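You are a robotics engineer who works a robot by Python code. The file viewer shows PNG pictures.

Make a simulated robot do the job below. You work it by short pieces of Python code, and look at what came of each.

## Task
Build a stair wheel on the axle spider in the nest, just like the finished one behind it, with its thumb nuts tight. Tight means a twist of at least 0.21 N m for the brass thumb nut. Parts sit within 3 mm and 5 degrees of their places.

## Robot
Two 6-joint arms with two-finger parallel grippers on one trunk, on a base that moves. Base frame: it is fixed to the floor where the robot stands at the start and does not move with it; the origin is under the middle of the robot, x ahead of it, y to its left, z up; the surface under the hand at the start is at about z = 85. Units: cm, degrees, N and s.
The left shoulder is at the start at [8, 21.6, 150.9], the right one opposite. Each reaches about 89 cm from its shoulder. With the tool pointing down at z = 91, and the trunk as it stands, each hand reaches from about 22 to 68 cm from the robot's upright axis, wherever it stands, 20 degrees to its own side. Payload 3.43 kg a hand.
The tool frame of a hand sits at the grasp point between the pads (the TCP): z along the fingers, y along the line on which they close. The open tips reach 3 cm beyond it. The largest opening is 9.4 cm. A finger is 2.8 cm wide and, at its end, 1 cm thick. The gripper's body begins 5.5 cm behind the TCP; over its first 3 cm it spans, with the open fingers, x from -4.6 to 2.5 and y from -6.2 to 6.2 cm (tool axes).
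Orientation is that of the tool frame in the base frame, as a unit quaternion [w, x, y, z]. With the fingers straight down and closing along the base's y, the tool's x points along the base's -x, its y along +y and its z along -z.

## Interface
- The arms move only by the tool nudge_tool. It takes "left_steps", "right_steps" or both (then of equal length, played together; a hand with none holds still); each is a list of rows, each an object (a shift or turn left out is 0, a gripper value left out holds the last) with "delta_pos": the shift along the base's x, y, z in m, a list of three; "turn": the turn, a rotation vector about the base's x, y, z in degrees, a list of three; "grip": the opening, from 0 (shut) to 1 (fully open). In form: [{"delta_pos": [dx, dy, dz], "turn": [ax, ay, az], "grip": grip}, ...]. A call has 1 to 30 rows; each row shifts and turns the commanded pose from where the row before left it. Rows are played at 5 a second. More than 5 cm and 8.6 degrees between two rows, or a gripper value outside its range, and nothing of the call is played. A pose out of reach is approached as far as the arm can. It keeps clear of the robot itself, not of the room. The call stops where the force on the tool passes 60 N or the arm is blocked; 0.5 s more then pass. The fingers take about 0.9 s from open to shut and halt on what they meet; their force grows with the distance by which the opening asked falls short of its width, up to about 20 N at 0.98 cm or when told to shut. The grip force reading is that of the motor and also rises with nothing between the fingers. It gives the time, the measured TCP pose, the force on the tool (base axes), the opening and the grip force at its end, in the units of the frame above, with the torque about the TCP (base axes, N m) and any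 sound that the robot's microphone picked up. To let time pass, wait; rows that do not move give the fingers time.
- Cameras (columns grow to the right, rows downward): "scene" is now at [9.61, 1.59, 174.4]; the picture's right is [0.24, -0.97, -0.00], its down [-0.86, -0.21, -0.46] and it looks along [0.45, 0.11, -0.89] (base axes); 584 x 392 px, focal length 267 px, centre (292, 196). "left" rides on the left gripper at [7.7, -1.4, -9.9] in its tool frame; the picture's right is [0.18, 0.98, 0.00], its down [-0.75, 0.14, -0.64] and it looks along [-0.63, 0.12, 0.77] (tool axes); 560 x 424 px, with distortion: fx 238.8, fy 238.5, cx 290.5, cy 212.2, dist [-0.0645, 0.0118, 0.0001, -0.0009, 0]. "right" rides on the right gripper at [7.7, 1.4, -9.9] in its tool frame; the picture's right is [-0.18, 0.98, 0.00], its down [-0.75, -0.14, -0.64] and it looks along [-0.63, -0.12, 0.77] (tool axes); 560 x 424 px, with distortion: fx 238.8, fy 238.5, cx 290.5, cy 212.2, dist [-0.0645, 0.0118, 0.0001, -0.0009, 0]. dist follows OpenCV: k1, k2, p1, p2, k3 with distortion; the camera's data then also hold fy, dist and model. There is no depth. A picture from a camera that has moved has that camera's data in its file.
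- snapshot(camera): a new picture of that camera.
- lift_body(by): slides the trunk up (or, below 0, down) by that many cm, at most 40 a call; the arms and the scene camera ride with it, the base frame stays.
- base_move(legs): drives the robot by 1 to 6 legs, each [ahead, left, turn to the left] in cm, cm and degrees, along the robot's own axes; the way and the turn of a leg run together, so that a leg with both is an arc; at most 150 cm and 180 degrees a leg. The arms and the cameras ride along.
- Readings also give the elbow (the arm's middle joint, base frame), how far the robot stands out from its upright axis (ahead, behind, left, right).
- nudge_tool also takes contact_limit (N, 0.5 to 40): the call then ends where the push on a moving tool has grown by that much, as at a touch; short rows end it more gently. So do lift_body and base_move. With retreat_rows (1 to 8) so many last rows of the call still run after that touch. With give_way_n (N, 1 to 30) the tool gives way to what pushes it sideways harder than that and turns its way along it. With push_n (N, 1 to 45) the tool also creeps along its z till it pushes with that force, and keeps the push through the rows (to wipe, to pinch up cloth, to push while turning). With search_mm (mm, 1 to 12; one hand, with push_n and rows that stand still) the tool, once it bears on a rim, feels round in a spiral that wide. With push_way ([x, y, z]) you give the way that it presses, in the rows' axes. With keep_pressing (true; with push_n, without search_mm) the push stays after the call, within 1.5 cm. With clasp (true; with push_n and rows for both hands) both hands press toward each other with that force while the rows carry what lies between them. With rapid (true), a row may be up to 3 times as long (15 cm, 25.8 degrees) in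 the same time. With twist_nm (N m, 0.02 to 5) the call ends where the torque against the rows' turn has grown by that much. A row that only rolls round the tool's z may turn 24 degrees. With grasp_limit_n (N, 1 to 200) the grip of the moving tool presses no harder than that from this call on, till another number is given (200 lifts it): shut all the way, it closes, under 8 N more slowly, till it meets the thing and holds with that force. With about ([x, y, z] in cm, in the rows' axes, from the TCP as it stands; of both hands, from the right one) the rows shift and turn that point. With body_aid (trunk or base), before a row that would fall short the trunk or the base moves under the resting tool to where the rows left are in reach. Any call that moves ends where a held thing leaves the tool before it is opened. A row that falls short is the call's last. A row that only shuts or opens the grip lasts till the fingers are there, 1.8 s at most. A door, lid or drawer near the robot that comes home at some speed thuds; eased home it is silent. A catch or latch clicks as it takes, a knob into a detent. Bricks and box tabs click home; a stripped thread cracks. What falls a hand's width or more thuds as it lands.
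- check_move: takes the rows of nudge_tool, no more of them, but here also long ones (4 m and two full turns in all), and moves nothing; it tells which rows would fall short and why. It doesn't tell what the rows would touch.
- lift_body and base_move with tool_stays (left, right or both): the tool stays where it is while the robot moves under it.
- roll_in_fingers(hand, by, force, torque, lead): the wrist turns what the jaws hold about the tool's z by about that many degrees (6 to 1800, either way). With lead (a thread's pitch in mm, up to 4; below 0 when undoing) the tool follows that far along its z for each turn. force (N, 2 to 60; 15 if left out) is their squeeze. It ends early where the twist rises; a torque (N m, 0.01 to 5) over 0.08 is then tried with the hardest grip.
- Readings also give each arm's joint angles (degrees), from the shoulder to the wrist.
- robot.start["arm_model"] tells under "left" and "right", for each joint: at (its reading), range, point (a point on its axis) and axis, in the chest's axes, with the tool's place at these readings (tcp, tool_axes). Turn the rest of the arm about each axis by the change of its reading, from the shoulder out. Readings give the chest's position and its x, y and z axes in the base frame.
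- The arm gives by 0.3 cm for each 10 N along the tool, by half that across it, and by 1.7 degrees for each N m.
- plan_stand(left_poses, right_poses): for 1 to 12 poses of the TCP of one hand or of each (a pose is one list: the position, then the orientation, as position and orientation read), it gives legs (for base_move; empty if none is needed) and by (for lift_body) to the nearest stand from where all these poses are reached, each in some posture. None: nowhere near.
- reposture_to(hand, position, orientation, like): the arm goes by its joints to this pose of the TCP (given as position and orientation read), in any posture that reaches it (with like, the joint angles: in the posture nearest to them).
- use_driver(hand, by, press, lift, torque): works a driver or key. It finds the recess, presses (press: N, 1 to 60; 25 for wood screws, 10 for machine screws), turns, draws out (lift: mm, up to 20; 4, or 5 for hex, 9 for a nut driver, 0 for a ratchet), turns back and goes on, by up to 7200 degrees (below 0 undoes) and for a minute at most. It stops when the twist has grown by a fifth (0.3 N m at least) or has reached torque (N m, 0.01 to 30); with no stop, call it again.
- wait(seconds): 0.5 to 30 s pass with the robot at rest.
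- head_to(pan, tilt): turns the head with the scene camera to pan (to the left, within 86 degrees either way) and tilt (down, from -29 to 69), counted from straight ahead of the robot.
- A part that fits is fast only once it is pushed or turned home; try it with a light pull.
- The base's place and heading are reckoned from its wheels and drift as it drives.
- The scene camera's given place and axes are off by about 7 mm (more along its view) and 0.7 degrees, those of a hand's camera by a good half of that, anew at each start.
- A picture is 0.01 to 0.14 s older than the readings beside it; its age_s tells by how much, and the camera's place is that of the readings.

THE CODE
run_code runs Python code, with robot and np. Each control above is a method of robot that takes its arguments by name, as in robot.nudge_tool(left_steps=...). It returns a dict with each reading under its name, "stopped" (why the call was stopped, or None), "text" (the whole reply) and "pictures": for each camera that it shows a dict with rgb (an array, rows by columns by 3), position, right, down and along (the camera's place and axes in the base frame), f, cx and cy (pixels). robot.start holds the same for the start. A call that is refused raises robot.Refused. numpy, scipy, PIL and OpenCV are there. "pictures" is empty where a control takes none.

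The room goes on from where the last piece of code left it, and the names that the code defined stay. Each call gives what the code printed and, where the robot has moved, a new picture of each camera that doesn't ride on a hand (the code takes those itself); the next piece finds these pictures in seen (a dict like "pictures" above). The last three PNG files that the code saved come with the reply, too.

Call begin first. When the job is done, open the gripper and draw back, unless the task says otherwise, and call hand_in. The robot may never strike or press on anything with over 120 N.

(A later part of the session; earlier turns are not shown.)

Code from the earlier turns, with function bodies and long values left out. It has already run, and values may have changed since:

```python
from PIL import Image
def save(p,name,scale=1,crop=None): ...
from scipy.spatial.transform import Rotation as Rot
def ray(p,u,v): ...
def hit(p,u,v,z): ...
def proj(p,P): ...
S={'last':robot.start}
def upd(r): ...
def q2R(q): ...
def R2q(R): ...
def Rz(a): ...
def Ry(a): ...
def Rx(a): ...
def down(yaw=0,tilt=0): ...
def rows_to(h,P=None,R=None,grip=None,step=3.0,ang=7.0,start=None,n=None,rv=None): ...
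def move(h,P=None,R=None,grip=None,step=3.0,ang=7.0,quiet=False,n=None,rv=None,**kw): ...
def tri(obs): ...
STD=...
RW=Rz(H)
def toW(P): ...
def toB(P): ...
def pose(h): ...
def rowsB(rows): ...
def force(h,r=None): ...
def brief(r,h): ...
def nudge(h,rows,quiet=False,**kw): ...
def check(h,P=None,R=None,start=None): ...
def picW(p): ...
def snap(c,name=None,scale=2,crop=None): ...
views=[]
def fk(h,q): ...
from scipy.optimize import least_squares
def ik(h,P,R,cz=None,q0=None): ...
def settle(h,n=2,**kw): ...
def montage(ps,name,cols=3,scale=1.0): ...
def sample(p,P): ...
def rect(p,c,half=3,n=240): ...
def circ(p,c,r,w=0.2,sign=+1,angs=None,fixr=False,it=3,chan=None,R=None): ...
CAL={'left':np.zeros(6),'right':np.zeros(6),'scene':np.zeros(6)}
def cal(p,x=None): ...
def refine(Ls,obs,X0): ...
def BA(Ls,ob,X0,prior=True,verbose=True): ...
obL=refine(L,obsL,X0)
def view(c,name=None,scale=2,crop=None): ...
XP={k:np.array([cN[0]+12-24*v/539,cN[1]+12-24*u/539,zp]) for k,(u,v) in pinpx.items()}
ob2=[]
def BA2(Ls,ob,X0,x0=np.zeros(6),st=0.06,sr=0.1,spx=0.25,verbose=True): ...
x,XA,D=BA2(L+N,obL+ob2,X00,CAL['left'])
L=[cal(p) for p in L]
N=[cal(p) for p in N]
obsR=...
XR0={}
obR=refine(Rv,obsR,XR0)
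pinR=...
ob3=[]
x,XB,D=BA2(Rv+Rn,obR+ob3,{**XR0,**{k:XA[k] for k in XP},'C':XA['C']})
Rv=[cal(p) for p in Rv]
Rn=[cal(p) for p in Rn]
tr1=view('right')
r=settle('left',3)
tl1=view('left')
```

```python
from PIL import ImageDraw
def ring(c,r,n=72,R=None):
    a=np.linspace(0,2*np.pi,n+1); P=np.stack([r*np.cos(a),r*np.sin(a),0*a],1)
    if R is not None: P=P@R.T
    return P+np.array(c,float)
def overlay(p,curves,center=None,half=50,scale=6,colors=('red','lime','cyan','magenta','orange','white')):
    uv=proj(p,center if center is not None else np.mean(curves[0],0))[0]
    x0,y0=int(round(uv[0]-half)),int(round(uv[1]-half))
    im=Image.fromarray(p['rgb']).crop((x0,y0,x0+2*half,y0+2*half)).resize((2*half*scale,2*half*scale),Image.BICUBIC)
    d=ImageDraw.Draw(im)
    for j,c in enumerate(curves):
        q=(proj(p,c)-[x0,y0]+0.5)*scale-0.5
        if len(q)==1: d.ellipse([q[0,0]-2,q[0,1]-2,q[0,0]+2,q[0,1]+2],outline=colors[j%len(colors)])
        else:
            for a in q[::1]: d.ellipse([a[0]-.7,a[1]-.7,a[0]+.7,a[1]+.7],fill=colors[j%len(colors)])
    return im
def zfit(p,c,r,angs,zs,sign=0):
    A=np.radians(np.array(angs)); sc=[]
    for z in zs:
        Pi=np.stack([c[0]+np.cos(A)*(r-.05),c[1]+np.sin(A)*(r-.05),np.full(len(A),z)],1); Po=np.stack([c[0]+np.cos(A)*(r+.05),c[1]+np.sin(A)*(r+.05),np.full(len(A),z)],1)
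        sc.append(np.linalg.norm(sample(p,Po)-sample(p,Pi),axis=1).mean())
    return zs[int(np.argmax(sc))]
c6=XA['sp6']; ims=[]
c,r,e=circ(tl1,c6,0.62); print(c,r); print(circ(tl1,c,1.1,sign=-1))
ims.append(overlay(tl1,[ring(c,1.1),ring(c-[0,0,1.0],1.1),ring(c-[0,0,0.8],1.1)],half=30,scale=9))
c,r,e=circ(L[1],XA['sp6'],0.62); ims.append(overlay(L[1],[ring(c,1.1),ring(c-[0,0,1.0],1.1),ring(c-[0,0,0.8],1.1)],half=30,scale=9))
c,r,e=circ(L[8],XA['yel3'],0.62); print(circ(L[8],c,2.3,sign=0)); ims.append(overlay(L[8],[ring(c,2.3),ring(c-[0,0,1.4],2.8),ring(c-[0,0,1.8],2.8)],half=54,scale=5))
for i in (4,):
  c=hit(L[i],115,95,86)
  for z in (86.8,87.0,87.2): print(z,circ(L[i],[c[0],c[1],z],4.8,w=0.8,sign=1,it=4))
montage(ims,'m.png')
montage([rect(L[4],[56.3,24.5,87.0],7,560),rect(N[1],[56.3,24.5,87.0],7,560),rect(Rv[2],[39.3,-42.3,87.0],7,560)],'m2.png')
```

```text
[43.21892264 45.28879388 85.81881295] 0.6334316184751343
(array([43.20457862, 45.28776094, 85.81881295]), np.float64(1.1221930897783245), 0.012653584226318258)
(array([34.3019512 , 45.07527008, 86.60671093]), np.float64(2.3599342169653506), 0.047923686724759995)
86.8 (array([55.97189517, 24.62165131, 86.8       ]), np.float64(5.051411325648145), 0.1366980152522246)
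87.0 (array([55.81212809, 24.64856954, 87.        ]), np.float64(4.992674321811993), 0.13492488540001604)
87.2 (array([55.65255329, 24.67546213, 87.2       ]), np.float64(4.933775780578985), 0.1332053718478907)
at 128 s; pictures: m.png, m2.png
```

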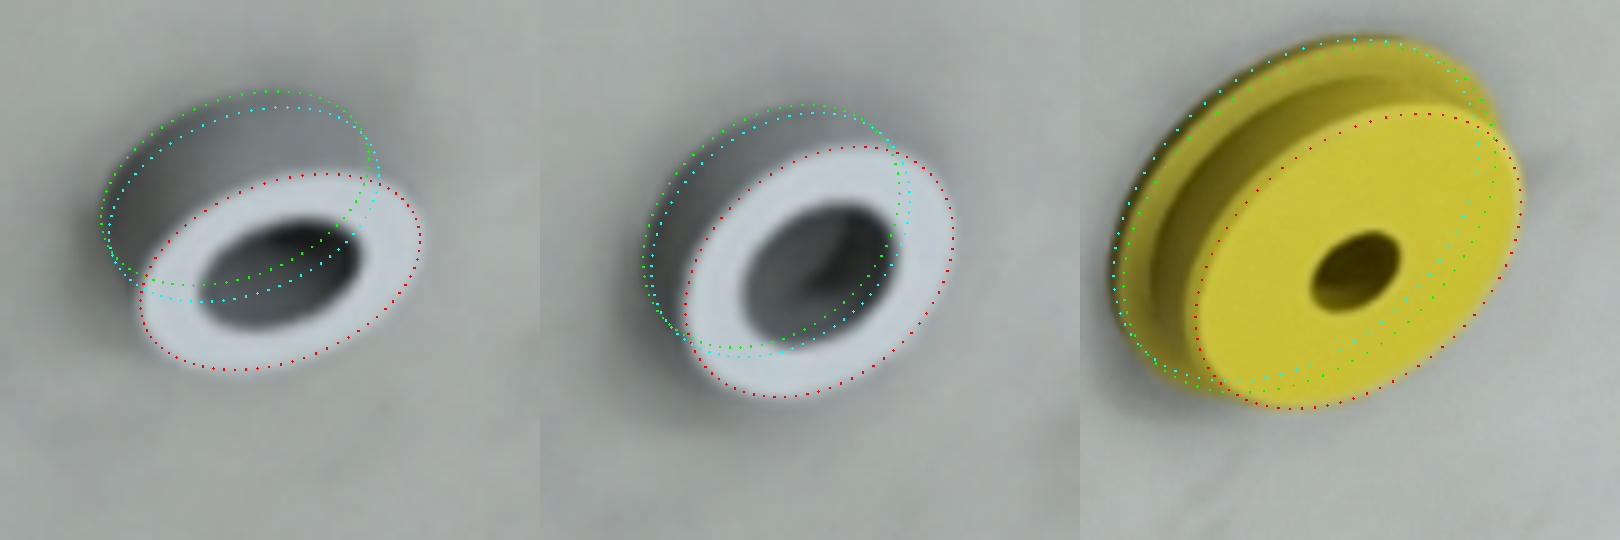

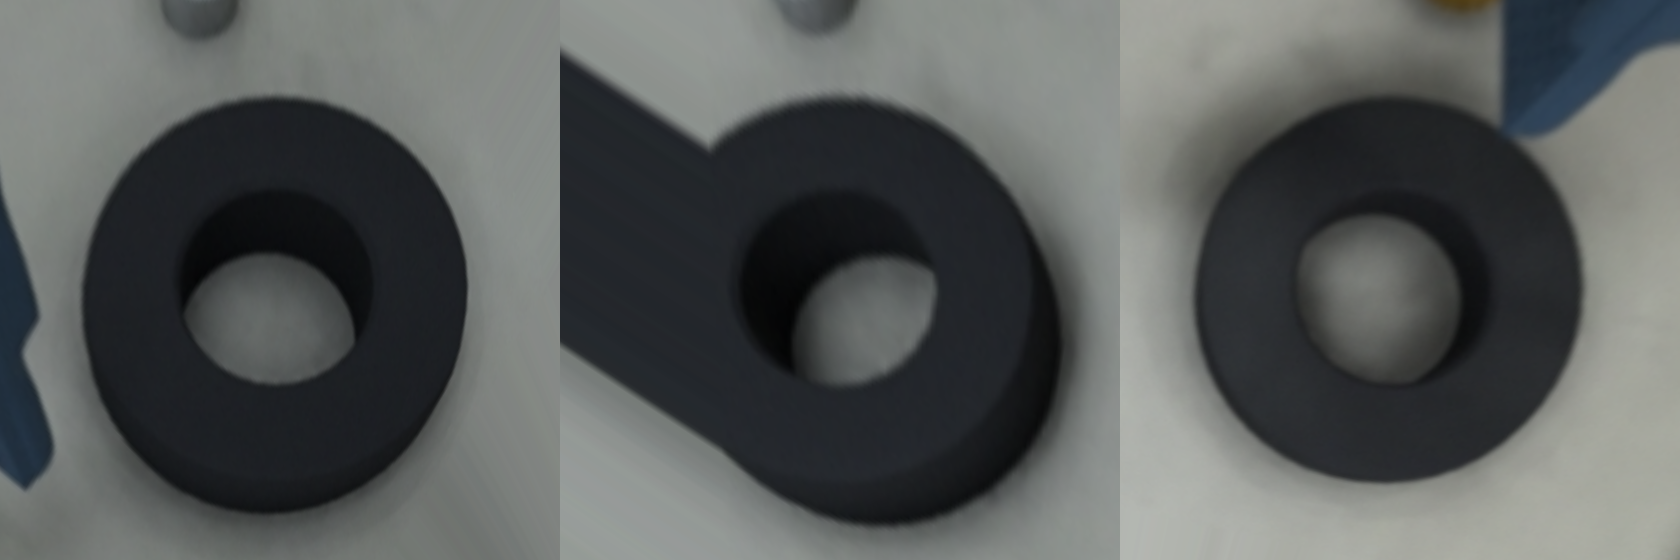

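```python
CAL['left'][:3]+=0.18*np.array([0,.64,-.77]); CAL['right'][:3]+=0.24*np.array([0,.64,-.77])
L=[cal(p) for p in L]; N=[cal(p) for p in N]; Rv=[cal(p) for p in Rv]; Rn=[cal(p) for p in Rn]; tl1=cal(tl1); tr1=cal(tr1)
for k in XA: XA[k][2]+=0.18
for k in XB: XB[k][2]+=0.24
def toolhit(p,u,v,axis,val):
    o,d=ray(p,u,v); o=p['tR'].T@(o-p['tp']); d=p['tR'].T@d
    return o+d*(val-o[axis])/d[axis]
p=L[3]
for uv in [(437,292),(437,368),(422,410)]: print(toolhit(p,uv[0]/2-.25,uv[1]/2-.25,1,-4.7).round(2))
for uv in [(752,347),(719,412),(733,458),(756,546)]: print(toolhit(p,uv[0]/2-.25,uv[1]/2-.25,1,4.7).round(2))
print('closed')
for uv in [(620,437),(735,450),(595,528),(578,535),(750,552),(790,567),(543,790),(835,822),(680,440),(700,835)]: print(uv,toolhit(tl1,130+uv[0]/4-.4,50+uv[1]/4-.4,0,1.3).round(2))
im=Image.fromarray(p['rgb']).crop((100,130,480,300)).resize((1520,680),Image.BICUBIC).point(lambda v:min(255,int(v*1.8))); im.save('l.png')
```

```text
[ 1.31 -4.7   2.83]
[-1.37 -4.7   2.81]
[-1.61 -4.7   0.92]
[1.63 4.7  2.19]
[-1.01  4.7   2.31]
[-1.09  4.7   0.19]
[-1.34  4.7  -2.82]
closed
(620, 437) [ 1.3  -0.92  2.62]
(735, 450) [1.3  0.84 2.84]
(595, 528) [ 1.3  -1.17  0.1 ]
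(578, 535) [ 1.3  -1.38 -0.12]
(750, 552) [1.3  0.85 0.12]
(790, 567) [ 1.3   1.36 -0.08]
(543, 790) [ 1.3  -1.45 -4.32]
(835, 822) [ 1.3   1.32 -4.26]
(680, 440) [ 1.3  -0.01  2.85]
(700, 835) [ 1.3  -0.   -4.62]
at 128 s; pictures: l.png
```

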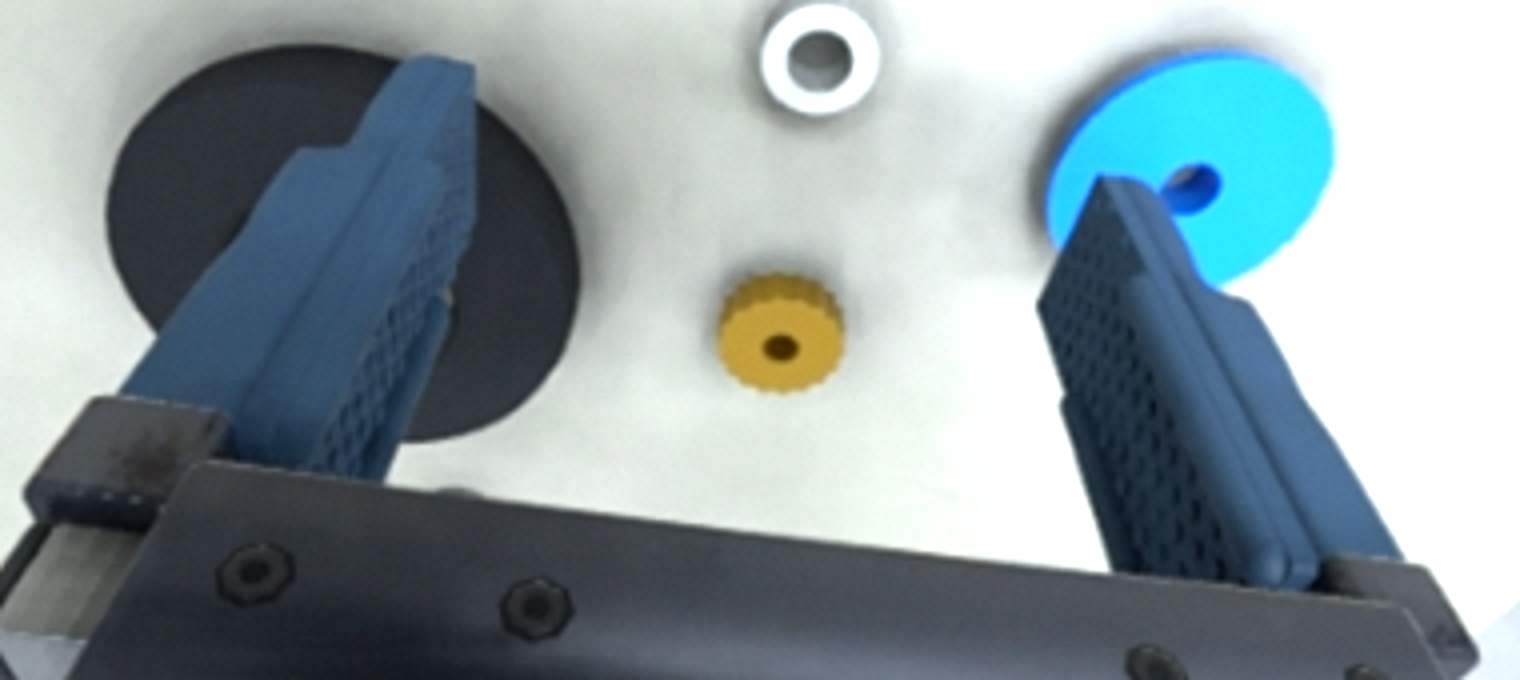

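```python
def brief(r,h):
    F,T=force(h,r); R=RW.T@q2R(r[h+'_orientation'])
    st=r['stopped']
    print(h,'t=%.1f'%r['clock'],'pos',toW(r[h+'_position']).round(2),'z',R[:2,2].round(3),'yaw %.1f'%np.degrees(np.arctan2(-R[0,1],R[1,1])),'F',F.round(1),'T',T.round(2),'gap',r[h+'_finger_gap'],'gf',r[h+'_gripper_force'],'STOP:'+st[:90] if st else '')
    ex={k:v for k,v in r.items() if k not in STD and not k.startswith('left_') and not k.startswith('right_') and 'joints allow' not in k and not k.startswith('stopped in')}
    if ex: print('   >>',ex)
    other=[l for l in r['text'].split('\n') if l.split(':')[0] not in r]
    if other: print('   >>',other)
move('left',[49.65,33.72,91],down(0),grip=0.55); settle('left',3)
cum=np.zeros(3); rec=[]
for d in [(0,0,0),(.5,0,0),(0,.5,0),(-.5,0,0),(0,-.5,0),(0,0,1),(0,0,-1),(.1,0,0),(.1,0,0),(.1,0,0),(-.3,0,0),(0,0,0),(0,0,0)]:
    nudge('left',[{'delta_pos':[v/100 for v in d]},{},{},{}],quiet=True); cum+=d
    p=view('left'); c,r,e=circ(p,XA['sp5'],0.62,w=0.3)
    rec.append(np.r_[p['tp']-cum,c[:2],(p['tp']-cum-c)[:2],p['tR'][:2,2]]); print(d,rec[-1].round(3))
```

```text
left t=129.5 pos [49.71 33.59 90.86] z [-0.002  0.002] yaw -0.1 F [-0.1 -0.6  0.1] T [-0.05  0.03  0.  ] gap 5.14 gf 0.1 
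(0, 0, 0) [49.657 33.605 90.86  49.572 33.649  0.086 -0.044 -0.     0.004]
(0.5, 0, 0) [49.538 33.565 90.74  49.57  33.811 -0.032 -0.247 -0.     0.004]
(0, 0.5, 0) [49.618 33.702 90.77  49.646 33.756 -0.027 -0.054 -0.     0.004]
(-0.5, 0, 0) [49.466 33.676 90.81  49.594 33.722 -0.128 -0.046 -0.002  0.004]
(0, -0.5, 0) [49.61  33.758 90.75  49.657 33.636 -0.048  0.122 -0.002  0.004]
(0, 0, 1) [49.675 33.743 90.78  49.58  33.66   0.096  0.083 -0.002  0.004]
(0, 0, -1) [49.587 33.598 90.85  49.617 33.756 -0.03  -0.158 -0.     0.004]
(0.1, 0, 0) [49.558 33.646 90.81  49.636 33.641 -0.078  0.005 -0.     0.004]
(0.1, 0, 0) [49.577 33.748 90.87  49.54  33.579  0.037  0.169 -0.002  0.004]
(0.1, 0, 0) [49.629 33.631 90.78  49.596 33.725  0.033 -0.094 -0.     0.004]
(-0.3, 0, 0) [49.629 33.639 90.75  49.777 33.691 -0.148 -0.052 -0.002  0.004]
(0, 0, 0) [49.631 33.629 90.76  49.765 33.696 -0.134 -0.066 -0.002  0.004]
(0, 0, 0) [49.631 33.629 90.76  49.768 33.696 -0.137 -0.067 -0.     0.004]
at 142 s; pictures: scene
```

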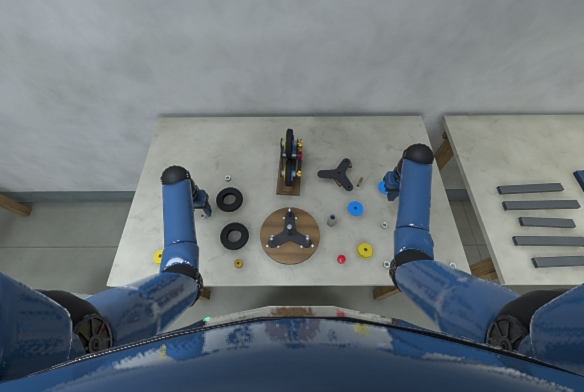

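```python
cum=np.zeros(3)
for d,p in zip([(0,0,0),(.5,0,0),(0,.5,0),(-.5,0,0),(0,-.5,0),(0,0,1),(0,0,-1),(.1,0,0),(.1,0,0),(.1,0,0),(-.3,0,0),(0,0,0),(0,0,0)],views[-13:]):
    cum+=d
    z=p['position'][2]-cum[2]
    c,r,e=circ(p,XA['sp5']+[0,0,z-100.98],0.62,w=0.3)
    print(d,(p['position']-p['tp']).round(2),(p['position']-cum).round(2),(p['position']-cum-c).round(3),p['along'].round(4))
```

```text
(0, 0, 0) [-8.08 -1.74 10.12] [ 41.58  31.86 100.98] [-7.992 -1.787 14.974] [ 0.6358  0.1159 -0.7631]
(0.5, 0, 0) [-7.96 -1.53 10.15] [ 41.57  32.04 100.89] [-8.042 -1.787 14.974] [ 0.6349  0.1153 -0.7639]
(0, 0.5, 0) [-7.9  -1.64 10.14] [ 41.72  32.07 100.91] [-7.96  -1.697 14.974] [ 0.6359  0.1146 -0.7632]
(-0.5, 0, 0) [-7.85 -1.69 10.01] [ 41.61  31.99 100.82] [-8.069 -1.747 14.974] [ 0.6355  0.1154 -0.7634]
(0, -0.5, 0) [-7.93 -1.86 10.07] [ 41.68  31.9  100.82] [-8.07  -1.759 14.974] [ 0.6371  0.1146 -0.7622]
(0, 0, 1) [-8.03 -1.79 10.03] [ 41.64  31.95 100.81] [-8.024 -1.73  14.974] [ 0.6349  0.1156 -0.7639]
(0, 0, -1) [-7.96 -1.59 10.07] [ 41.63  32.01 100.92] [-8.022 -1.755 14.974] [ 0.6353  0.115  -0.7636]
(0.1, 0, 0) [-7.93 -1.75 10.12] [ 41.63  31.9  100.93] [-8.037 -1.749 14.974] [ 0.6353  0.1153 -0.7636]
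(0.1, 0, 0) [-7.97 -1.87 10.  ] [ 41.6   31.88 100.87] [-7.994 -1.715 14.974] [ 0.6359  0.1138 -0.7633]
(0.1, 0, 0) [-7.94 -1.65 10.13] [ 41.68  31.98 100.91] [-7.949 -1.751 14.974] [ 0.6348  0.1157 -0.764 ]
(-0.3, 0, 0) [-7.81 -1.68 10.16] [ 41.81  31.96 100.91] [-8.001 -1.739 14.974] [ 0.6361  0.1147 -0.763 ]
(0, 0, 0) [-7.82 -1.67 10.15] [ 41.81  31.96 100.91] [-7.99  -1.743 14.974] [ 0.6362  0.1147 -0.7629]
(0, 0, 0) [-7.82 -1.67 10.15] [ 41.81  31.96 100.91] [-7.993 -1.744 14.974] [ 0.6362  0.1147 -0.7629]
at 142 s; pictures: none, as the robot has not moved
```

```python
MOUNT={}
for h in ('left','right'):
    vs=[p for p in views if p['cam']==h]
    t=np.mean([p['tR'].T@(p['raw'][0]-p['tp']) for p in vs],0)
    Rm=Rot.from_matrix([p['tR'].T@p['raw'][1] for p in vs]).mean().as_matrix()
    MOUNT[h]=(t,Rm); print(h,t.round(3),len(vs))
def rawpose(h):
    r=S['last']; return toW(r[h+'_position']), RW.T@q2R(r[h+'_orientation'])
E={}
def reset_est(h):
    P,R=rawpose(h); E[h]={'P':P,'R':R,'v':0.06**2,'lastread':tuple(S['last'][h+'_position']),'lastcam':None}
for h in ('left','right'): reset_est(h)
def fuse(h,P,R):
    e=E[h]; k=e['v']/(e['v']+0.06**2)
    if np.linalg.norm(P-e['P'])>0.35: k=1.0; e['v']=0.06**2
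    else: e['v']*=(1-k)
    e['P']=e['P']+k*(P-e['P'])
    e['R']=Rot.from_rotvec(max(k,.5)*Rot.from_matrix(R@e['R'].T).as_rotvec()).as_matrix()@e['R']
def pose(h): return E[h]['P'].copy(),E[h]['R'].copy()
def nudge(h,rows,quiet=False,**kw):
    r=None; rowsW=rows; rows=rowsB(rows); special=any(k in kw for k in('push_n','give_way_n','about'))
    for k in ('about','push_way'):
        if k in kw: kw[k]=(RW@np.array(kw[k],float)).tolist()
    for i in range(0,len(rows),30):
        r=upd(robot.nudge_tool(**{h+'_steps':rows[i:i+30]},**kw))
        if r['stopped']: break
    if r['stopped'] or special or 'out of reach' in r['text']: reset_est(h)
    else:
        e=E[h]; dist=0
        for row in rowsW:
            d=np.array(row.get('delta_pos',[0,0,0]))*100; t=np.array(row.get('turn',[0,0,0.]))
            e['P']=e['P']+d; e['R']=Rot.from_rotvec(np.radians(t)).as_matrix()@e['R']; dist+=np.linalg.norm(d)+np.linalg.norm(t)*0.2
        if dist>0: e['v']+=min(0.15,0.015+0.008*dist)**2
        if tuple(r[h+'_position'])!=e['lastread']:
            e['lastread']=tuple(r[h+'_position']); fuse(h,*rawpose(h))
    if not quiet or r['stopped'] or 'out of reach' in r['text']: brief(r,h)
    return r
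def move(h,P=None,R=None,grip=None,step=3.0,ang=7.0,quiet=True,n=None,rv=None,tail=2,**kw):
    rows=rows_to(h,P,R,grip,step,ang,n=n,rv=rv)
    return nudge(h,rows+[{}]*tail,quiet=quiet,**kw)
def view(c,name=None,scale=2,crop=None):
    p=snap(c,name,scale,crop); p['cam']=c
    if c!='scene':
        t,Rm=MOUNT[c]; Rc=np.stack([p['right'],p['down'],p['along']],1); U,_,Vt=np.linalg.svd(Rc); Rt=U@Vt@Rm.T; Pt=p['position']-Rt@t
        e=E[c]
        if e['lastcam'] is None or np.linalg.norm(Pt-e['lastcam'])>0.02: fuse(c,Pt,Rt)
        e['lastcam']=Pt
        p['tp'],p['tR']=pose(c); p['position']=p['tp']+p['tR']@t
        p['right'],p['down'],p['along']=(p['tR']@Rm).T
    p=cal(p); views.append(p); return p
# refit calibration with both pose readings averaged and with the spacer tops at 86.0
def avgview(p):
    t,Rm=MOUNT[p['cam']]; q=dict(p); U,_,Vt=np.linalg.svd(p['raw'][1]); Rt=Rot.from_matrix([U@Vt@Rm.T,p['tR']]).mean().as_matrix()
    Pt=(p['raw'][0]-Rt@t+p['tp'])/2; q['raw']=(Pt+Rt@t,Rt@Rm); q['tp']=Pt; q['tR']=Rt; return cal(q)
x,XA2,D=BA2([avgview(p) for p in L+N],obL+ob2,XA,CAL['left'],st=0.043,sr=0.04,spx=0.2); print({k:v.round(2).tolist() for k,v in XA2.items()})
y,XB2,D=BA2([avgview(p) for p in Rv+Rn],obR+ob3,XB,CAL['right'],st=0.043,sr=0.04,spx=0.12); print({k:v.round(2).tolist() for k,v in XB2.items()})
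```

```text
Traceback (most recent call last):
  File "code27", line 5, in <module>
    t=np.mean([p['tR'].T@(p['raw'][0]-p['tp']) for p in vs],0)
                          ~^^^^^^^
KeyError: 'raw'
at 142 s; pictures: none, as the robot has not moved
```

```python
MOUNT={}
for h in ('left','right'):
    vs=[cal(p) for p in views if p['cam']==h]
    t=np.mean([p['tR'].T@(p['raw'][0]-p['tp']) for p in vs],0)
    Rm=Rot.from_matrix([p['tR'].T@p['raw'][1] for p in vs]).mean().as_matrix()
    MOUNT[h]=(t,Rm); print(h,t.round(3),len(vs))
def rawpose(h):
    r=S['last']; return toW(r[h+'_position']), RW.T@q2R(r[h+'_orientation'])
E={}
def reset_est(h):
    P,R=rawpose(h); E[h]={'P':P,'R':R,'v':0.06**2,'lastread':tuple(S['last'][h+'_position']),'lastcam':None}
for h in ('left','right'): reset_est(h)
def fuse(h,P,R):
    e=E[h]; k=e['v']/(e['v']+0.06**2)
    if np.linalg.norm(P-e['P'])>0.35: k=1.0; e['v']=0.06**2
    else: e['v']*=(1-k)
    e['P']=e['P']+k*(P-e['P'])
    e['R']=Rot.from_rotvec(max(k,.5)*Rot.from_matrix(R@e['R'].T).as_rotvec()).as_matrix()@e['R']
def pose(h): return E[h]['P'].copy(),E[h]['R'].copy()
def nudge(h,rows,quiet=False,**kw):
    r=None; rowsW=rows; rows=rowsB(rows); special=any(k in kw for k in('push_n','give_way_n','about'))
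    for k in ('about','push_way'):
        if k in kw: kw[k]=(RW@np.array(kw[k],float)).tolist()
    for i in range(0,len(rows),30):
        r=upd(robot.nudge_tool(**{h+'_steps':rows[i:i+30]},**kw))
        if r['stopped']: break
    if r['stopped'] or special or 'out of reach' in r['text']: reset_est(h)
    else:
        e=E[h]; dist=0
        for row in rowsW:
            d=np.array(row.get('delta_pos',[0,0,0]))*100; t=np.array(row.get('turn',[0,0,0.]))
            e['P']=e['P']+d; e['R']=Rot.from_rotvec(np.radians(t)).as_matrix()@e['R']; dist+=np.linalg.norm(d)+np.linalg.norm(t)*0.2
        if dist>0: e['v']+=min(0.15,0.015+0.008*dist)**2
        if tuple(r[h+'_position'])!=e['lastread']:
            e['lastread']=tuple(r[h+'_position']); fuse(h,*rawpose(h))
    if not quiet or r['stopped'] or 'out of reach' in r['text']: brief(r,h)
    return r
def move(h,P=None,R=None,grip=None,step=3.0,ang=7.0,quiet=True,n=None,rv=None,tail=2,**kw):
    rows=rows_to(h,P,R,grip,step,ang,n=n,rv=rv)
    return nudge(h,rows+[{}]*tail,quiet=quiet,**kw)
def view(c,name=None,scale=2,crop=None):
    p=snap(c,name,scale,crop); p['cam']=c
    if c!='scene':
        t,Rm=MOUNT[c]; Rc=np.stack([p['right'],p['down'],p['along']],1); U,_,Vt=np.linalg.svd(Rc); Rt=U@Vt@Rm.T; Pt=p['position']-Rt@t
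        e=E[c]
        if e['lastcam'] is None or np.linalg.norm(Pt-e['lastcam'])>0.02: fuse(c,Pt,Rt)
        e['lastcam']=Pt
        p['tp'],p['tR']=pose(c); p['position']=p['tp']+p['tR']@t
        p['right'],p['down'],p['along']=(p['tR']@Rm).T
    p=cal(p); views.append(p); return p
def avgview(p):
    t,Rm=MOUNT[p['cam']]; q=dict(p); U,_,Vt=np.linalg.svd(p['raw'][1]); Rt=Rot.from_matrix([U@Vt@Rm.T,p['tR']]).mean().as_matrix()
    Pt=(p['raw'][0]-Rt@t+p['tp'])/2; q['raw']=(Pt+Rt@t,Rt@Rm); q['tp']=Pt; q['tR']=Rt; return cal(q)
print(CAL)
x,XA2,D=BA2([avgview(p) for p in L+N],obL+ob2,XA,CAL['left'],st=0.043,sr=0.04,spx=0.2); print({k:v.round(2).tolist() for k,v in XA2.items()})
y,XB2,D=BA2([avgview(p) for p in Rv+Rn],obR+ob3,XB,CAL['right'],st=0.043,sr=0.04,spx=0.12); print({k:v.round(2).tolist() for k,v in XB2.items()})
```

```text
left [ 7.666 -1.462 -9.901] 29
right [ 7.704  1.489 -9.925] 16
{'left': array([-0.1844551 , -0.13802472, -0.34730815, -0.32099433, -0.24875636, -0.28638745]), 'right': array([ 0.14172842,  0.31051228, -0.40550368,  0.12171099, -0.05913237,  0.36106239]), 'scene': array([0., 0., 0., 0., 0., 0.])}
cal [-0.152 -0.195 -0.267 -0.357 -0.275 -0.203] rms px 0.207
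sd [0.036 0.084 0.119 0.063 0.109 0.123]
[[-0.    0.01 -0.02  0.    0.   -0.  ]
 [ 0.   -0.03 -0.02 -0.    0.   -0.01]
 [ 0.04  0.03  0.06  0.   -0.01  0.  ]
 [-0.01  0.01 -0.02 -0.   -0.    0.  ]
 [ 0.03 -0.01  0.02  0.01 -0.   -0.01]
 [ 0.03 -0.08 -0.02 -0.01 -0.01  0.01]
 [-0.04  0.    0.01  0.    0.01 -0.  ]
 [-0.03  0.   -0.04 -0.01  0.01  0.  ]
 [-0.01  0.04  0.03  0.01  0.    0.  ]
 [ 0.01  0.01  0.02  0.02  0.01  0.01]
 [-0.03 -0.06  0.   -0.02 -0.01  0.  ]
 [-0.01  0.02 -0.02 -0.    0.01  0.01]
 [-0.01 -0.02 -0.01  0.01 -0.01 -0.  ]
 [-0.    0.03  0.05 -0.02 -0.01 -0.02]
 [ 0.05  0.01 -0.04  0.01  0.02  0.  ]]
{'sp6': [43.1, 45.14, 85.99], 'sp5': [49.59, 33.73, 85.98], 'blue3': [50.8, 41.87, 86.19], 'nut2': [56.5, 34.33, 86.39], 'yel3': [34.43, 45.42, 86.78], 'nut3': [32.0, 18.94, 86.34], 'sp4': [65.9, 26.48, 85.89], 'pFt': [51.34, 1.87, 86.95], 'pFl': [48.19, 4.07, 86.92], 'pFr': [48.18, -0.35, 86.93], 'pLf': [41.37, 7.98, 86.91], 'pLt': [37.87, 9.62, 86.91], 'pLn': [37.55, 5.78, 86.92], 'pRn': [37.57, -2.07, 86.9], 'pRt': [37.91, -5.92, 86.9], 'pRf': [41.4, -4.26, 86.92], 'C': [42.41, 1.84, 93.24], 'AL': [38.98, 7.74, 93.05], 'AR': [38.99, -4.08, 93.03], 'AF': [49.24, 1.9, 92.96]}
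cal [ 0.095  0.261 -0.341  0.126 -0.027  0.377] rms px 0.069
sd [0.026 0.11  0.115 0.058 0.069 0.075]
[[-0.03  0.04 -0.    0.01 -0.01 -0.  ]
 [ 0.01  0.   -0.    0.02  0.   -0.03]
 [ 0.   -0.04  0.01 -0.01  0.    0.01]
 [-0.02 -0.06 -0.03 -0.01 -0.01  0.01]
 [ 0.01  0.03  0.02 -0.02 -0.01 -0.03]
 [ 0.04 -0.04  0.03 -0.01  0.01 -0.01]
 [ 0.02  0.03 -0.01  0.02  0.01  0.  ]
 [-0.03  0.03 -0.02 -0.01  0.01  0.09]
 [-0.   -0.01  0.   -0.    0.   -0.04]
 [-0.04 -0.01  0.    0.    0.01 -0.04]
 [ 0.03  0.01  0.    0.01  0.01 -0.  ]
 [ 0.02  0.01  0.    0.01  0.   -0.01]
 [-0.   -0.   -0.03 -0.02 -0.01  0.03]
 [-0.01  0.01  0.02 -0.01 -0.02  0.03]]
{'sp1': [45.85, -31.88, 85.94], 'sp2': [31.82, -30.4, 85.95], 'sp3': [31.19, -52.18, 85.91], 'nut1': [48.61, -44.79, 86.34], 'yel1': [36.6, -23.77, 86.75], 'yel2': [59.05, -44.94, 86.77], 'blue1': [52.43, -22.27, 86.17], 'blue2': [61.42, -34.87, 86.18], 'pFt': [51.36, 1.91, 86.68], 'pFl': [48.19, 4.1, 86.72], 'pFr': [48.2, -0.32, 86.73], 'pLf': [41.36, 8.05, 86.72], 'pLt': [37.85, 9.67, 86.73], 'pLn': [37.53, 5.82, 86.74], 'pRn': [37.52, -2.05, 86.74], 'pRt': [37.85, -5.89, 86.75], 'pRf': [41.34, -4.27, 86.73], 'C': [42.39, 1.86, 93.01]}
at 142 s; pictures: none, as the robot has not moved
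```

```python
CAL['left']=x; CAL['right']=y
POS={**XA2,**{k:v for k,v in XB2.items() if k not in XA2}}
NC=np.array([42.39,1.84]); AX={'C':NC,**{k:NC+6.82*np.array([np.cos(np.radians(a)),np.sin(np.radians(a))]) for k,a in(('AF',0.3),('AL',120.3),('AR',240.3))}}
print(AX)
KIND={'sp':dict(top=86.0,hole=0.625,w=2.2,ch=None),'ye':dict(top=86.8,hole=0.625,w=4.7,ch=[.5,.5,0]),'bl':dict(top=86.2,hole=0.625,w=5.6,ch=[0,.5,.5]),'nu':dict(top=86.4,hole=0.41,w=3.0,ch=[.5,.5,0])}
def locate(p,k,guess=None,z=None):
    K=KIND[k[:2]]; g=np.array(POS[k] if guess is None else guess,float).copy(); g[2]=K['top'] if z is None else z
    return circ(p,g,K['hole'],w=0.35,chan=K['ch'],it=4)
def gripto(h,g,n=3,**kw): return nudge(h,[{'grip':float(g)}]+[{}]*n,quiet=True,**kw)
def pick(h,k,tipz,yaw=0,extra=1.6,hover=91.5):
    K=KIND[k[:2]]; g=min(1,(K['w']+extra)/9.4)
    move(h,[POS[k][0],POS[k][1],hover],down(yaw),grip=g)
    p=view(h); c,r,e=locate(p,k); print('found',c.round(2),round(r,3),round(e,3))
    assert abs(r-K['hole'])<0.06 and e<0.04, 'not found'
    r_=move(h,[c[0],c[1],tipz+3.0],down(yaw),step=1,contact_limit=6)
    assert not r_['stopped']
    p=view(h); c,r,e=locate(p,k,c); print('low',c.round(2),round(r,3),round(e,3),'tool',p['tp'].round(2))
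    if e<0.04 and np.linalg.norm(c[:2]-p['tp'][:2])>0.04: move(h,[c[0],c[1],tipz+3.0],down(yaw))
    POS[k]=c
    r_=gripto(h,0); brief(r_,h)
    p=view(h); HOLD[h]={'k':k,'top':p['tp'][2]-K['top'],'bot':p['tp'][2]-85.0}
    return p
def inhand(h,p=None,guess=(0,0)):
    p=p or view(h); Hh=HOLD[h]; g=p['tp']+p['tR']@np.array([guess[0],guess[1],Hh['top']])
    c,r,e=locate(p,Hh['k'],g,g[2]); t=p['tR'].T@(c-p['tp']); print('in hand',t.round(3),round(r,3),round(e,3)); Hh['t']=t
    return p,c
HOLD={}
p=pick('left','sp5',85.3)
move('left',pose('left')[0]+[0,0,4])
p,c=inhand('left')
overlay(p,[ring(c,.625),ring(c,1.1),ring(c-[0,0,1],1.1)],half=60,scale=7).save('l.png')
```

```text
{'C': array([42.39,  1.84]), 'AF': array([49.20990651,  1.87570927]), 'AL': array([38.94912161,  7.72835766]), 'AR': array([39.01097188, -4.08406693])}
found [49.57 33.76 86.  ] 0.628 0.005
low [49.56 33.71 86.  ] 0.634 0.006 tool [49.53 33.75 88.24]
left t=146.9 pos [49.68 33.63 88.36] z [-0.002 -0.   ] yaw 0.1 F [-0.1  0.1 -0.5] T [0.02 0.04 0.  ] gap 2.08 gf 20.1 
in hand [-0.409  0.246  2.337] 0.609 0.082
at 148 s; pictures: scene, l.png
```

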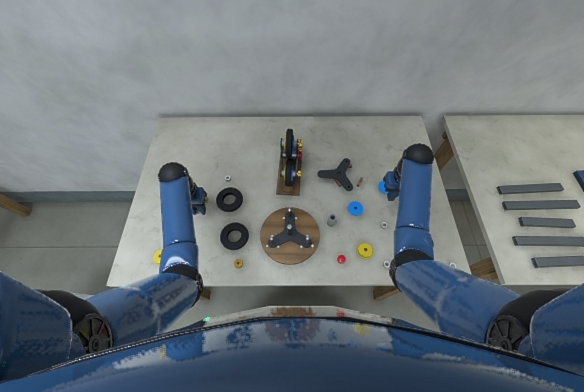

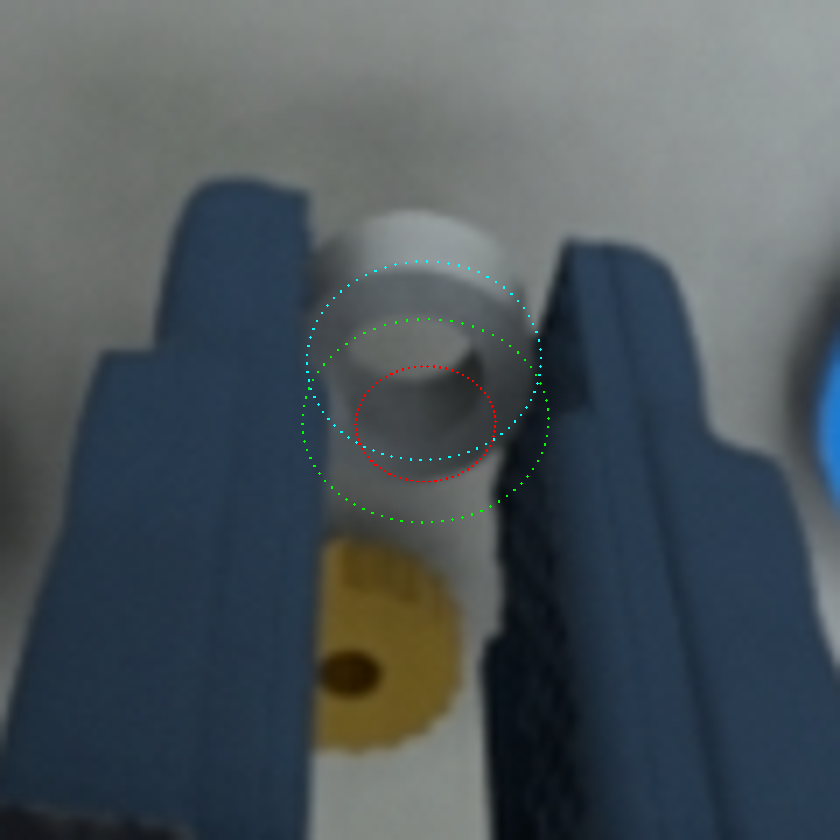

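```python
def held_c(h,p,t=None):
    t=HOLD[h]['t'] if t is None else t
    return p['tp']+p['tR']@np.array(t)
pc_=views[-2]
HOLD['left']['t']=np.array([0,0,HOLD['left']['top']])
c=held_c('left',p); c2=held_c('left',pc_)
a=overlay(p,[ring(c,.625),ring(c,1.1),ring(c-[0,0,1],1.1)],half=45,scale=8)
b=overlay(pc_,[ring(c2,.625),ring(c2,1.1),ring(c2-[0,0,1],1.1)],half=45,scale=8)
montage([a,b],'m.png',cols=2)
cc,r,e=circ(p,c,1.1,w=0.2,sign=0,angs=np.arange(130,231,5),fixr=True); print(p['tR'].T@(cc-p['tp']),e)
cc,r,e=circ(pc_,c2,0.625,w=0.2,sign=0,fixr=True); print(pc_['tR'].T@(cc-pc_['tp']),e)
```

```text
[0.05325714 0.06309108 2.33882067] 0.0499921284476897
[ 0.05333575 -0.00662339  2.33886722] 0.03890848391741509
at 148 s; pictures: m.png
```

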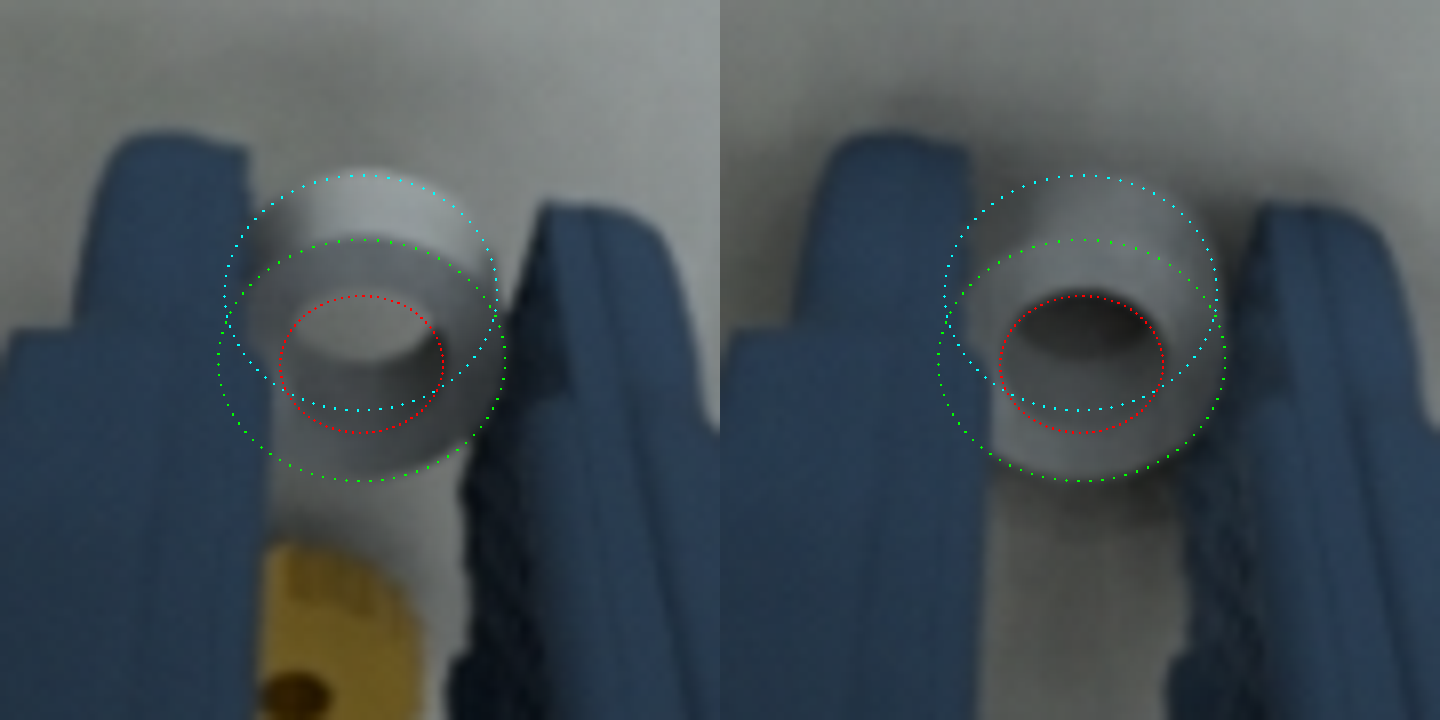

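```python
HOLD['left']['t']=np.array([0.05,0,HOLD['left']['top']])
PINS={k:(XA2[k]+XB2[k])/2 for k in XP}
for k in PINS: PINS[k][2]=86.82
def nestfix(p,verbose=True):
    out=[]
    for k,X in PINS.items():
        uv=proj(p,X)[0]
        if not(8<uv[0]<552 and 8<uv[1]<260): continue
        c,r,e=circ(p,X,0.39,w=0.25,sign=-1,chan=[0,.3,.7],it=3)
        v=sample(p,c[None])[0]
        if abs(r-0.385)<0.035 and e<0.028 and np.linalg.norm(c-X)<0.3 and v.min()>70 and v.max()-v.min()<25: out.append((k,(c-X)[:2]))
    if verbose: print('pins',[(k,d.round(2).tolist()) for k,d in out])
    return np.median([d for k,d in out],0) if len(out)>=2 else None
def tool_for(h,xy,zbot,R=None):
    """TCP position that puts the held part's bottom centre at xy,zbot"""
    R=pose(h)[1] if R is None else R; Hh=HOLD[h]
    return np.array([xy[0],xy[1],zbot])-R@np.array([Hh['t'][0],Hh['t'][1],Hh['bot']])
def axle_curves(a,d=(0,0)):
    c=AX[a]+d
    return [ring([c[0],c[1],93.05],0.33 if a!='C' else .7,36),ring([c[0],c[1],91.4],0.6 if a!='C' else .8,36)]
h='left'
move(h,[pose(h)[0][0],pose(h)[0][1],99.5])
move(h,tool_for(h,AX['AL'],96.2,down(0)),down(0),tail=3)
p=view(h); d=nestfix(p); print(d,p['tp'])
overlay(p,axle_curves('AL')+[ring(held_c(h,p),.625)],half=70,scale=7).save('l.png')
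```

```text
pins [('pLt', [0.1, -0.13]), ('pLn', [0.1, -0.16]), ('pRn', [0.12, -0.23]), ('pRt', [0.11, -0.27])]
[ 0.10808992 -0.19407308] [38.94964219  7.68811425 99.7068043 ]
at 152 s; pictures: scene, l.png
```

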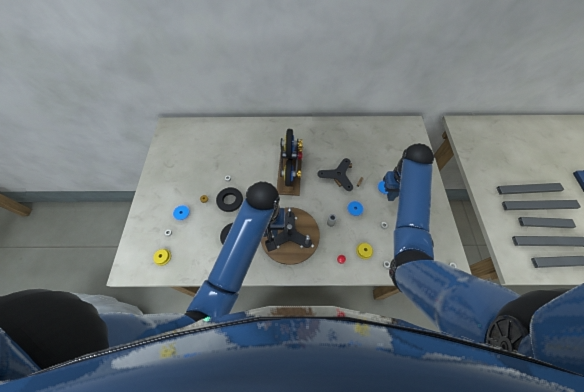

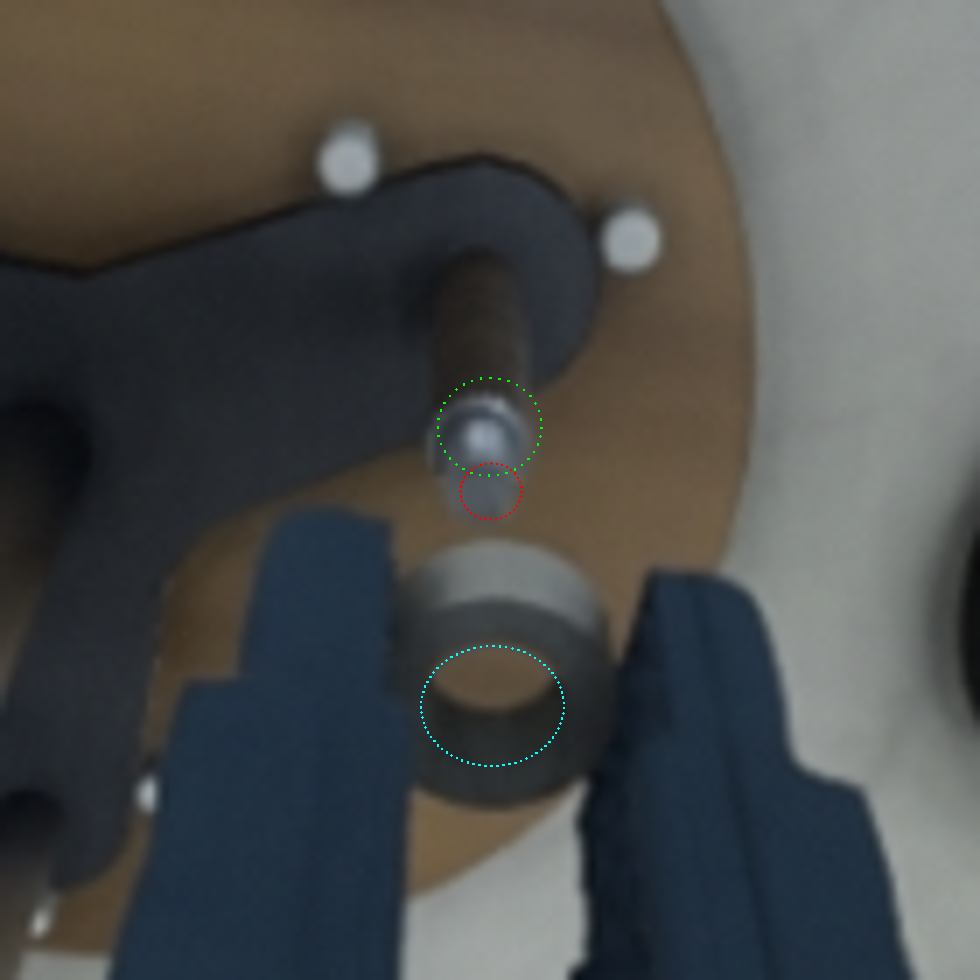

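```python
def nestfix(p,verbose=True,sz=0.12):
    out=[]
    for k,X in PINS.items():
        uv=proj(p,X)[0]
        if not(8<uv[0]<552 and 8<uv[1]<260): continue
        c,r,e=circ(p,X,0.39,w=0.25,sign=-1,chan=[0,.3,.7],it=3)
        v=sample(p,c[None])[0]
        if abs(r-0.385)<0.035 and e<0.028 and np.linalg.norm(c-X)<0.45 and v.min()>70 and v.max()-v.min()<25: out.append((k,proj(p,c)[0]))
    if len(out)<1: return None
    X=np.array([PINS[k] for k,_ in out]); U=np.array([u for _,u in out])
    s=least_squares(lambda d:np.r_[(proj(p,X+d)-U).ravel()/0.25,d[2]/sz,d[:2]/0.3],np.zeros(3),loss='soft_l1')
    if verbose: print('pins',[k for k,_ in out],'d',s.x.round(3),'res',(s.fun[:-3]*0.25).round(1))
    return s.x
def meanF(h,n=4):
    r=nudge(h,[{}]*n,quiet=True); return RW.T@np.array(r.get(h+'_mean force',r[h+'_wrist_force']))
d=nestfix(p)
xy=AX['AL']+d[:2]
move(h,tool_for(h,xy,93.6,down(0)),down(0),step=1); print(meanF(h).round(2))
p=view(h); d2=nestfix(p); ims=[overlay(p,axle_curves('AL',d2[:2])+[ring(held_c(h,p),.625)],half=50,scale=6)]
for zb in (92.2,91.0):
    r=move(h,tool_for(h,xy,zb,down(0)),step=0.2,contact_limit=3,quiet=False); print(meanF(h).round(2))
    p=view(h); ims.append(overlay(p,axle_curves('AL',d2[:2])+[ring(held_c(h,p),.625)],half=50,scale=6))
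    if r['stopped']: break
montage(ims,'m.png')
```

```text
pins ['pFr', 'pLt', 'pLn', 'pRn', 'pRt'] d [ 0.049 -0.159  0.205] res [ 0.1 -0.2  0.   0.1 -0.   0.1 -0.1 -0.1  0.  -0. ]
[0.23 0.13 0.06]
pins ['pLt', 'pLn', 'pRn', 'pRt', 'pRf'] d [ 0.027 -0.094  0.021] res [-0.1  0.1  0.1  0.2  0.  -0.2 -0.  -0.1  0.   0. ]
left t=155.8 pos [39.07  7.52 95.56] z [-0.002  0.004] yaw 0.1 F [-0.2  0.8  0.4] T [ 0.01  0.01 -0.01] gap 2.08 gf 20.1 
[ 0.06 -0.29 -0.08]
left t=158.2 pos [39.06  7.57 95.19] z [-0.002  0.004] yaw 0.1 F [-0.3 -0.8  1.2] T [-0.01  0.03 -0.02] gap 2.08 gf 19.7 STOP:stopped in row 5 (left hand): the force on the tool changed by as much as was asked; the c
[-0.11 -0.09  0.9 ]
at 159 s; pictures: scene, m.png
```

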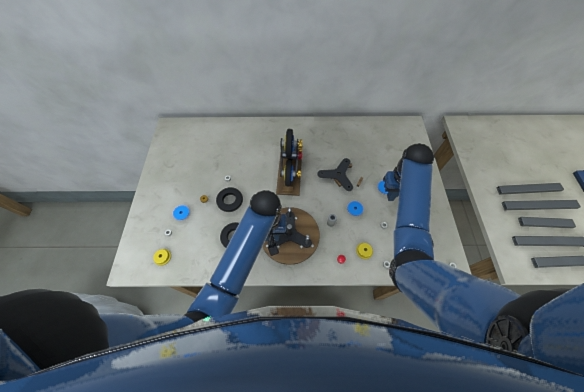

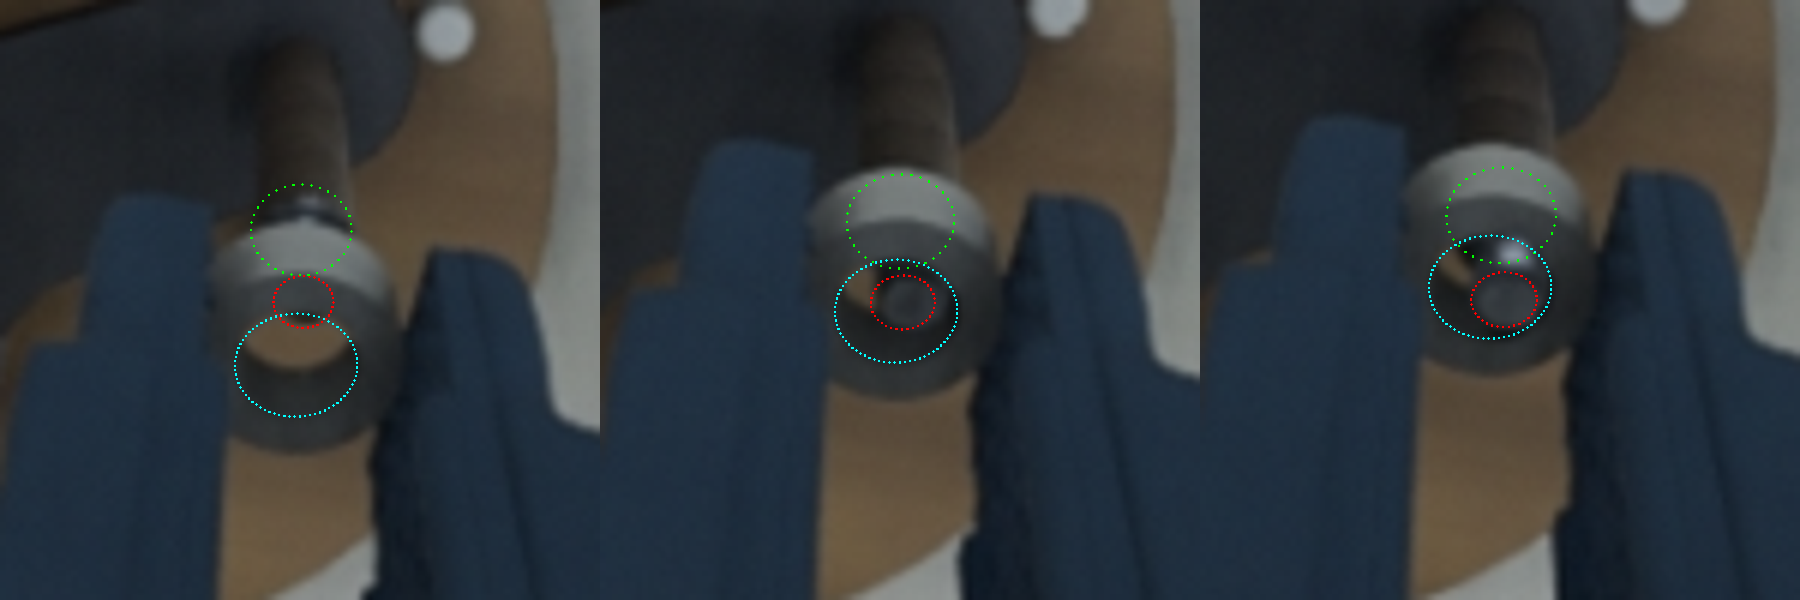

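```python
def rel(h,d,step=1.0,quiet=True,tail=2,**kw): return move(h,pose(h)[0]+np.array(d,float),step=step,quiet=quiet,tail=tail,**kw)
rel(h,[0,0,0.2]); rel(h,[0,0.11,0])
p=view(h); nestfix(p); ims=[overlay(p,axle_curves('AL',d2[:2])+[ring(held_c(h,p),.625)],half=50,scale=6)]
r=rel(h,[0,0,-1.2],step=0.15,contact_limit=4,quiet=False); print(meanF(h).round(2))
p=view(h); nestfix(p); ims.append(overlay(p,axle_curves('AL',d2[:2])+[ring(held_c(h,p),.625)],half=50,scale=6))
montage(ims,'m.png',cols=2)
```

```text
pins ['pLt', 'pLn', 'pRn', 'pRt', 'pRf'] d [ 0.031 -0.073  0.094] res [-0.1  0.1  0.1  0.1 -0.1 -0.1 -0.  -0.   0.2 -0.1]
left t=162.9 pos [39.11  7.86 94.02] z [-0.002  0.004] yaw 0.1 F [0.  0.  0.8] T [0.03 0.02 0.01] gap 2.08 gf 19.8 
[-0.16 -0.02 -0.14]
pins ['pLt', 'pLn', 'pRn', 'pRt'] d [0.045 0.008 0.022] res [-0.1 -0.   0.   0.1  0.  -0.1 -0.   0. ]
at 164 s; pictures: scene, m.png
```

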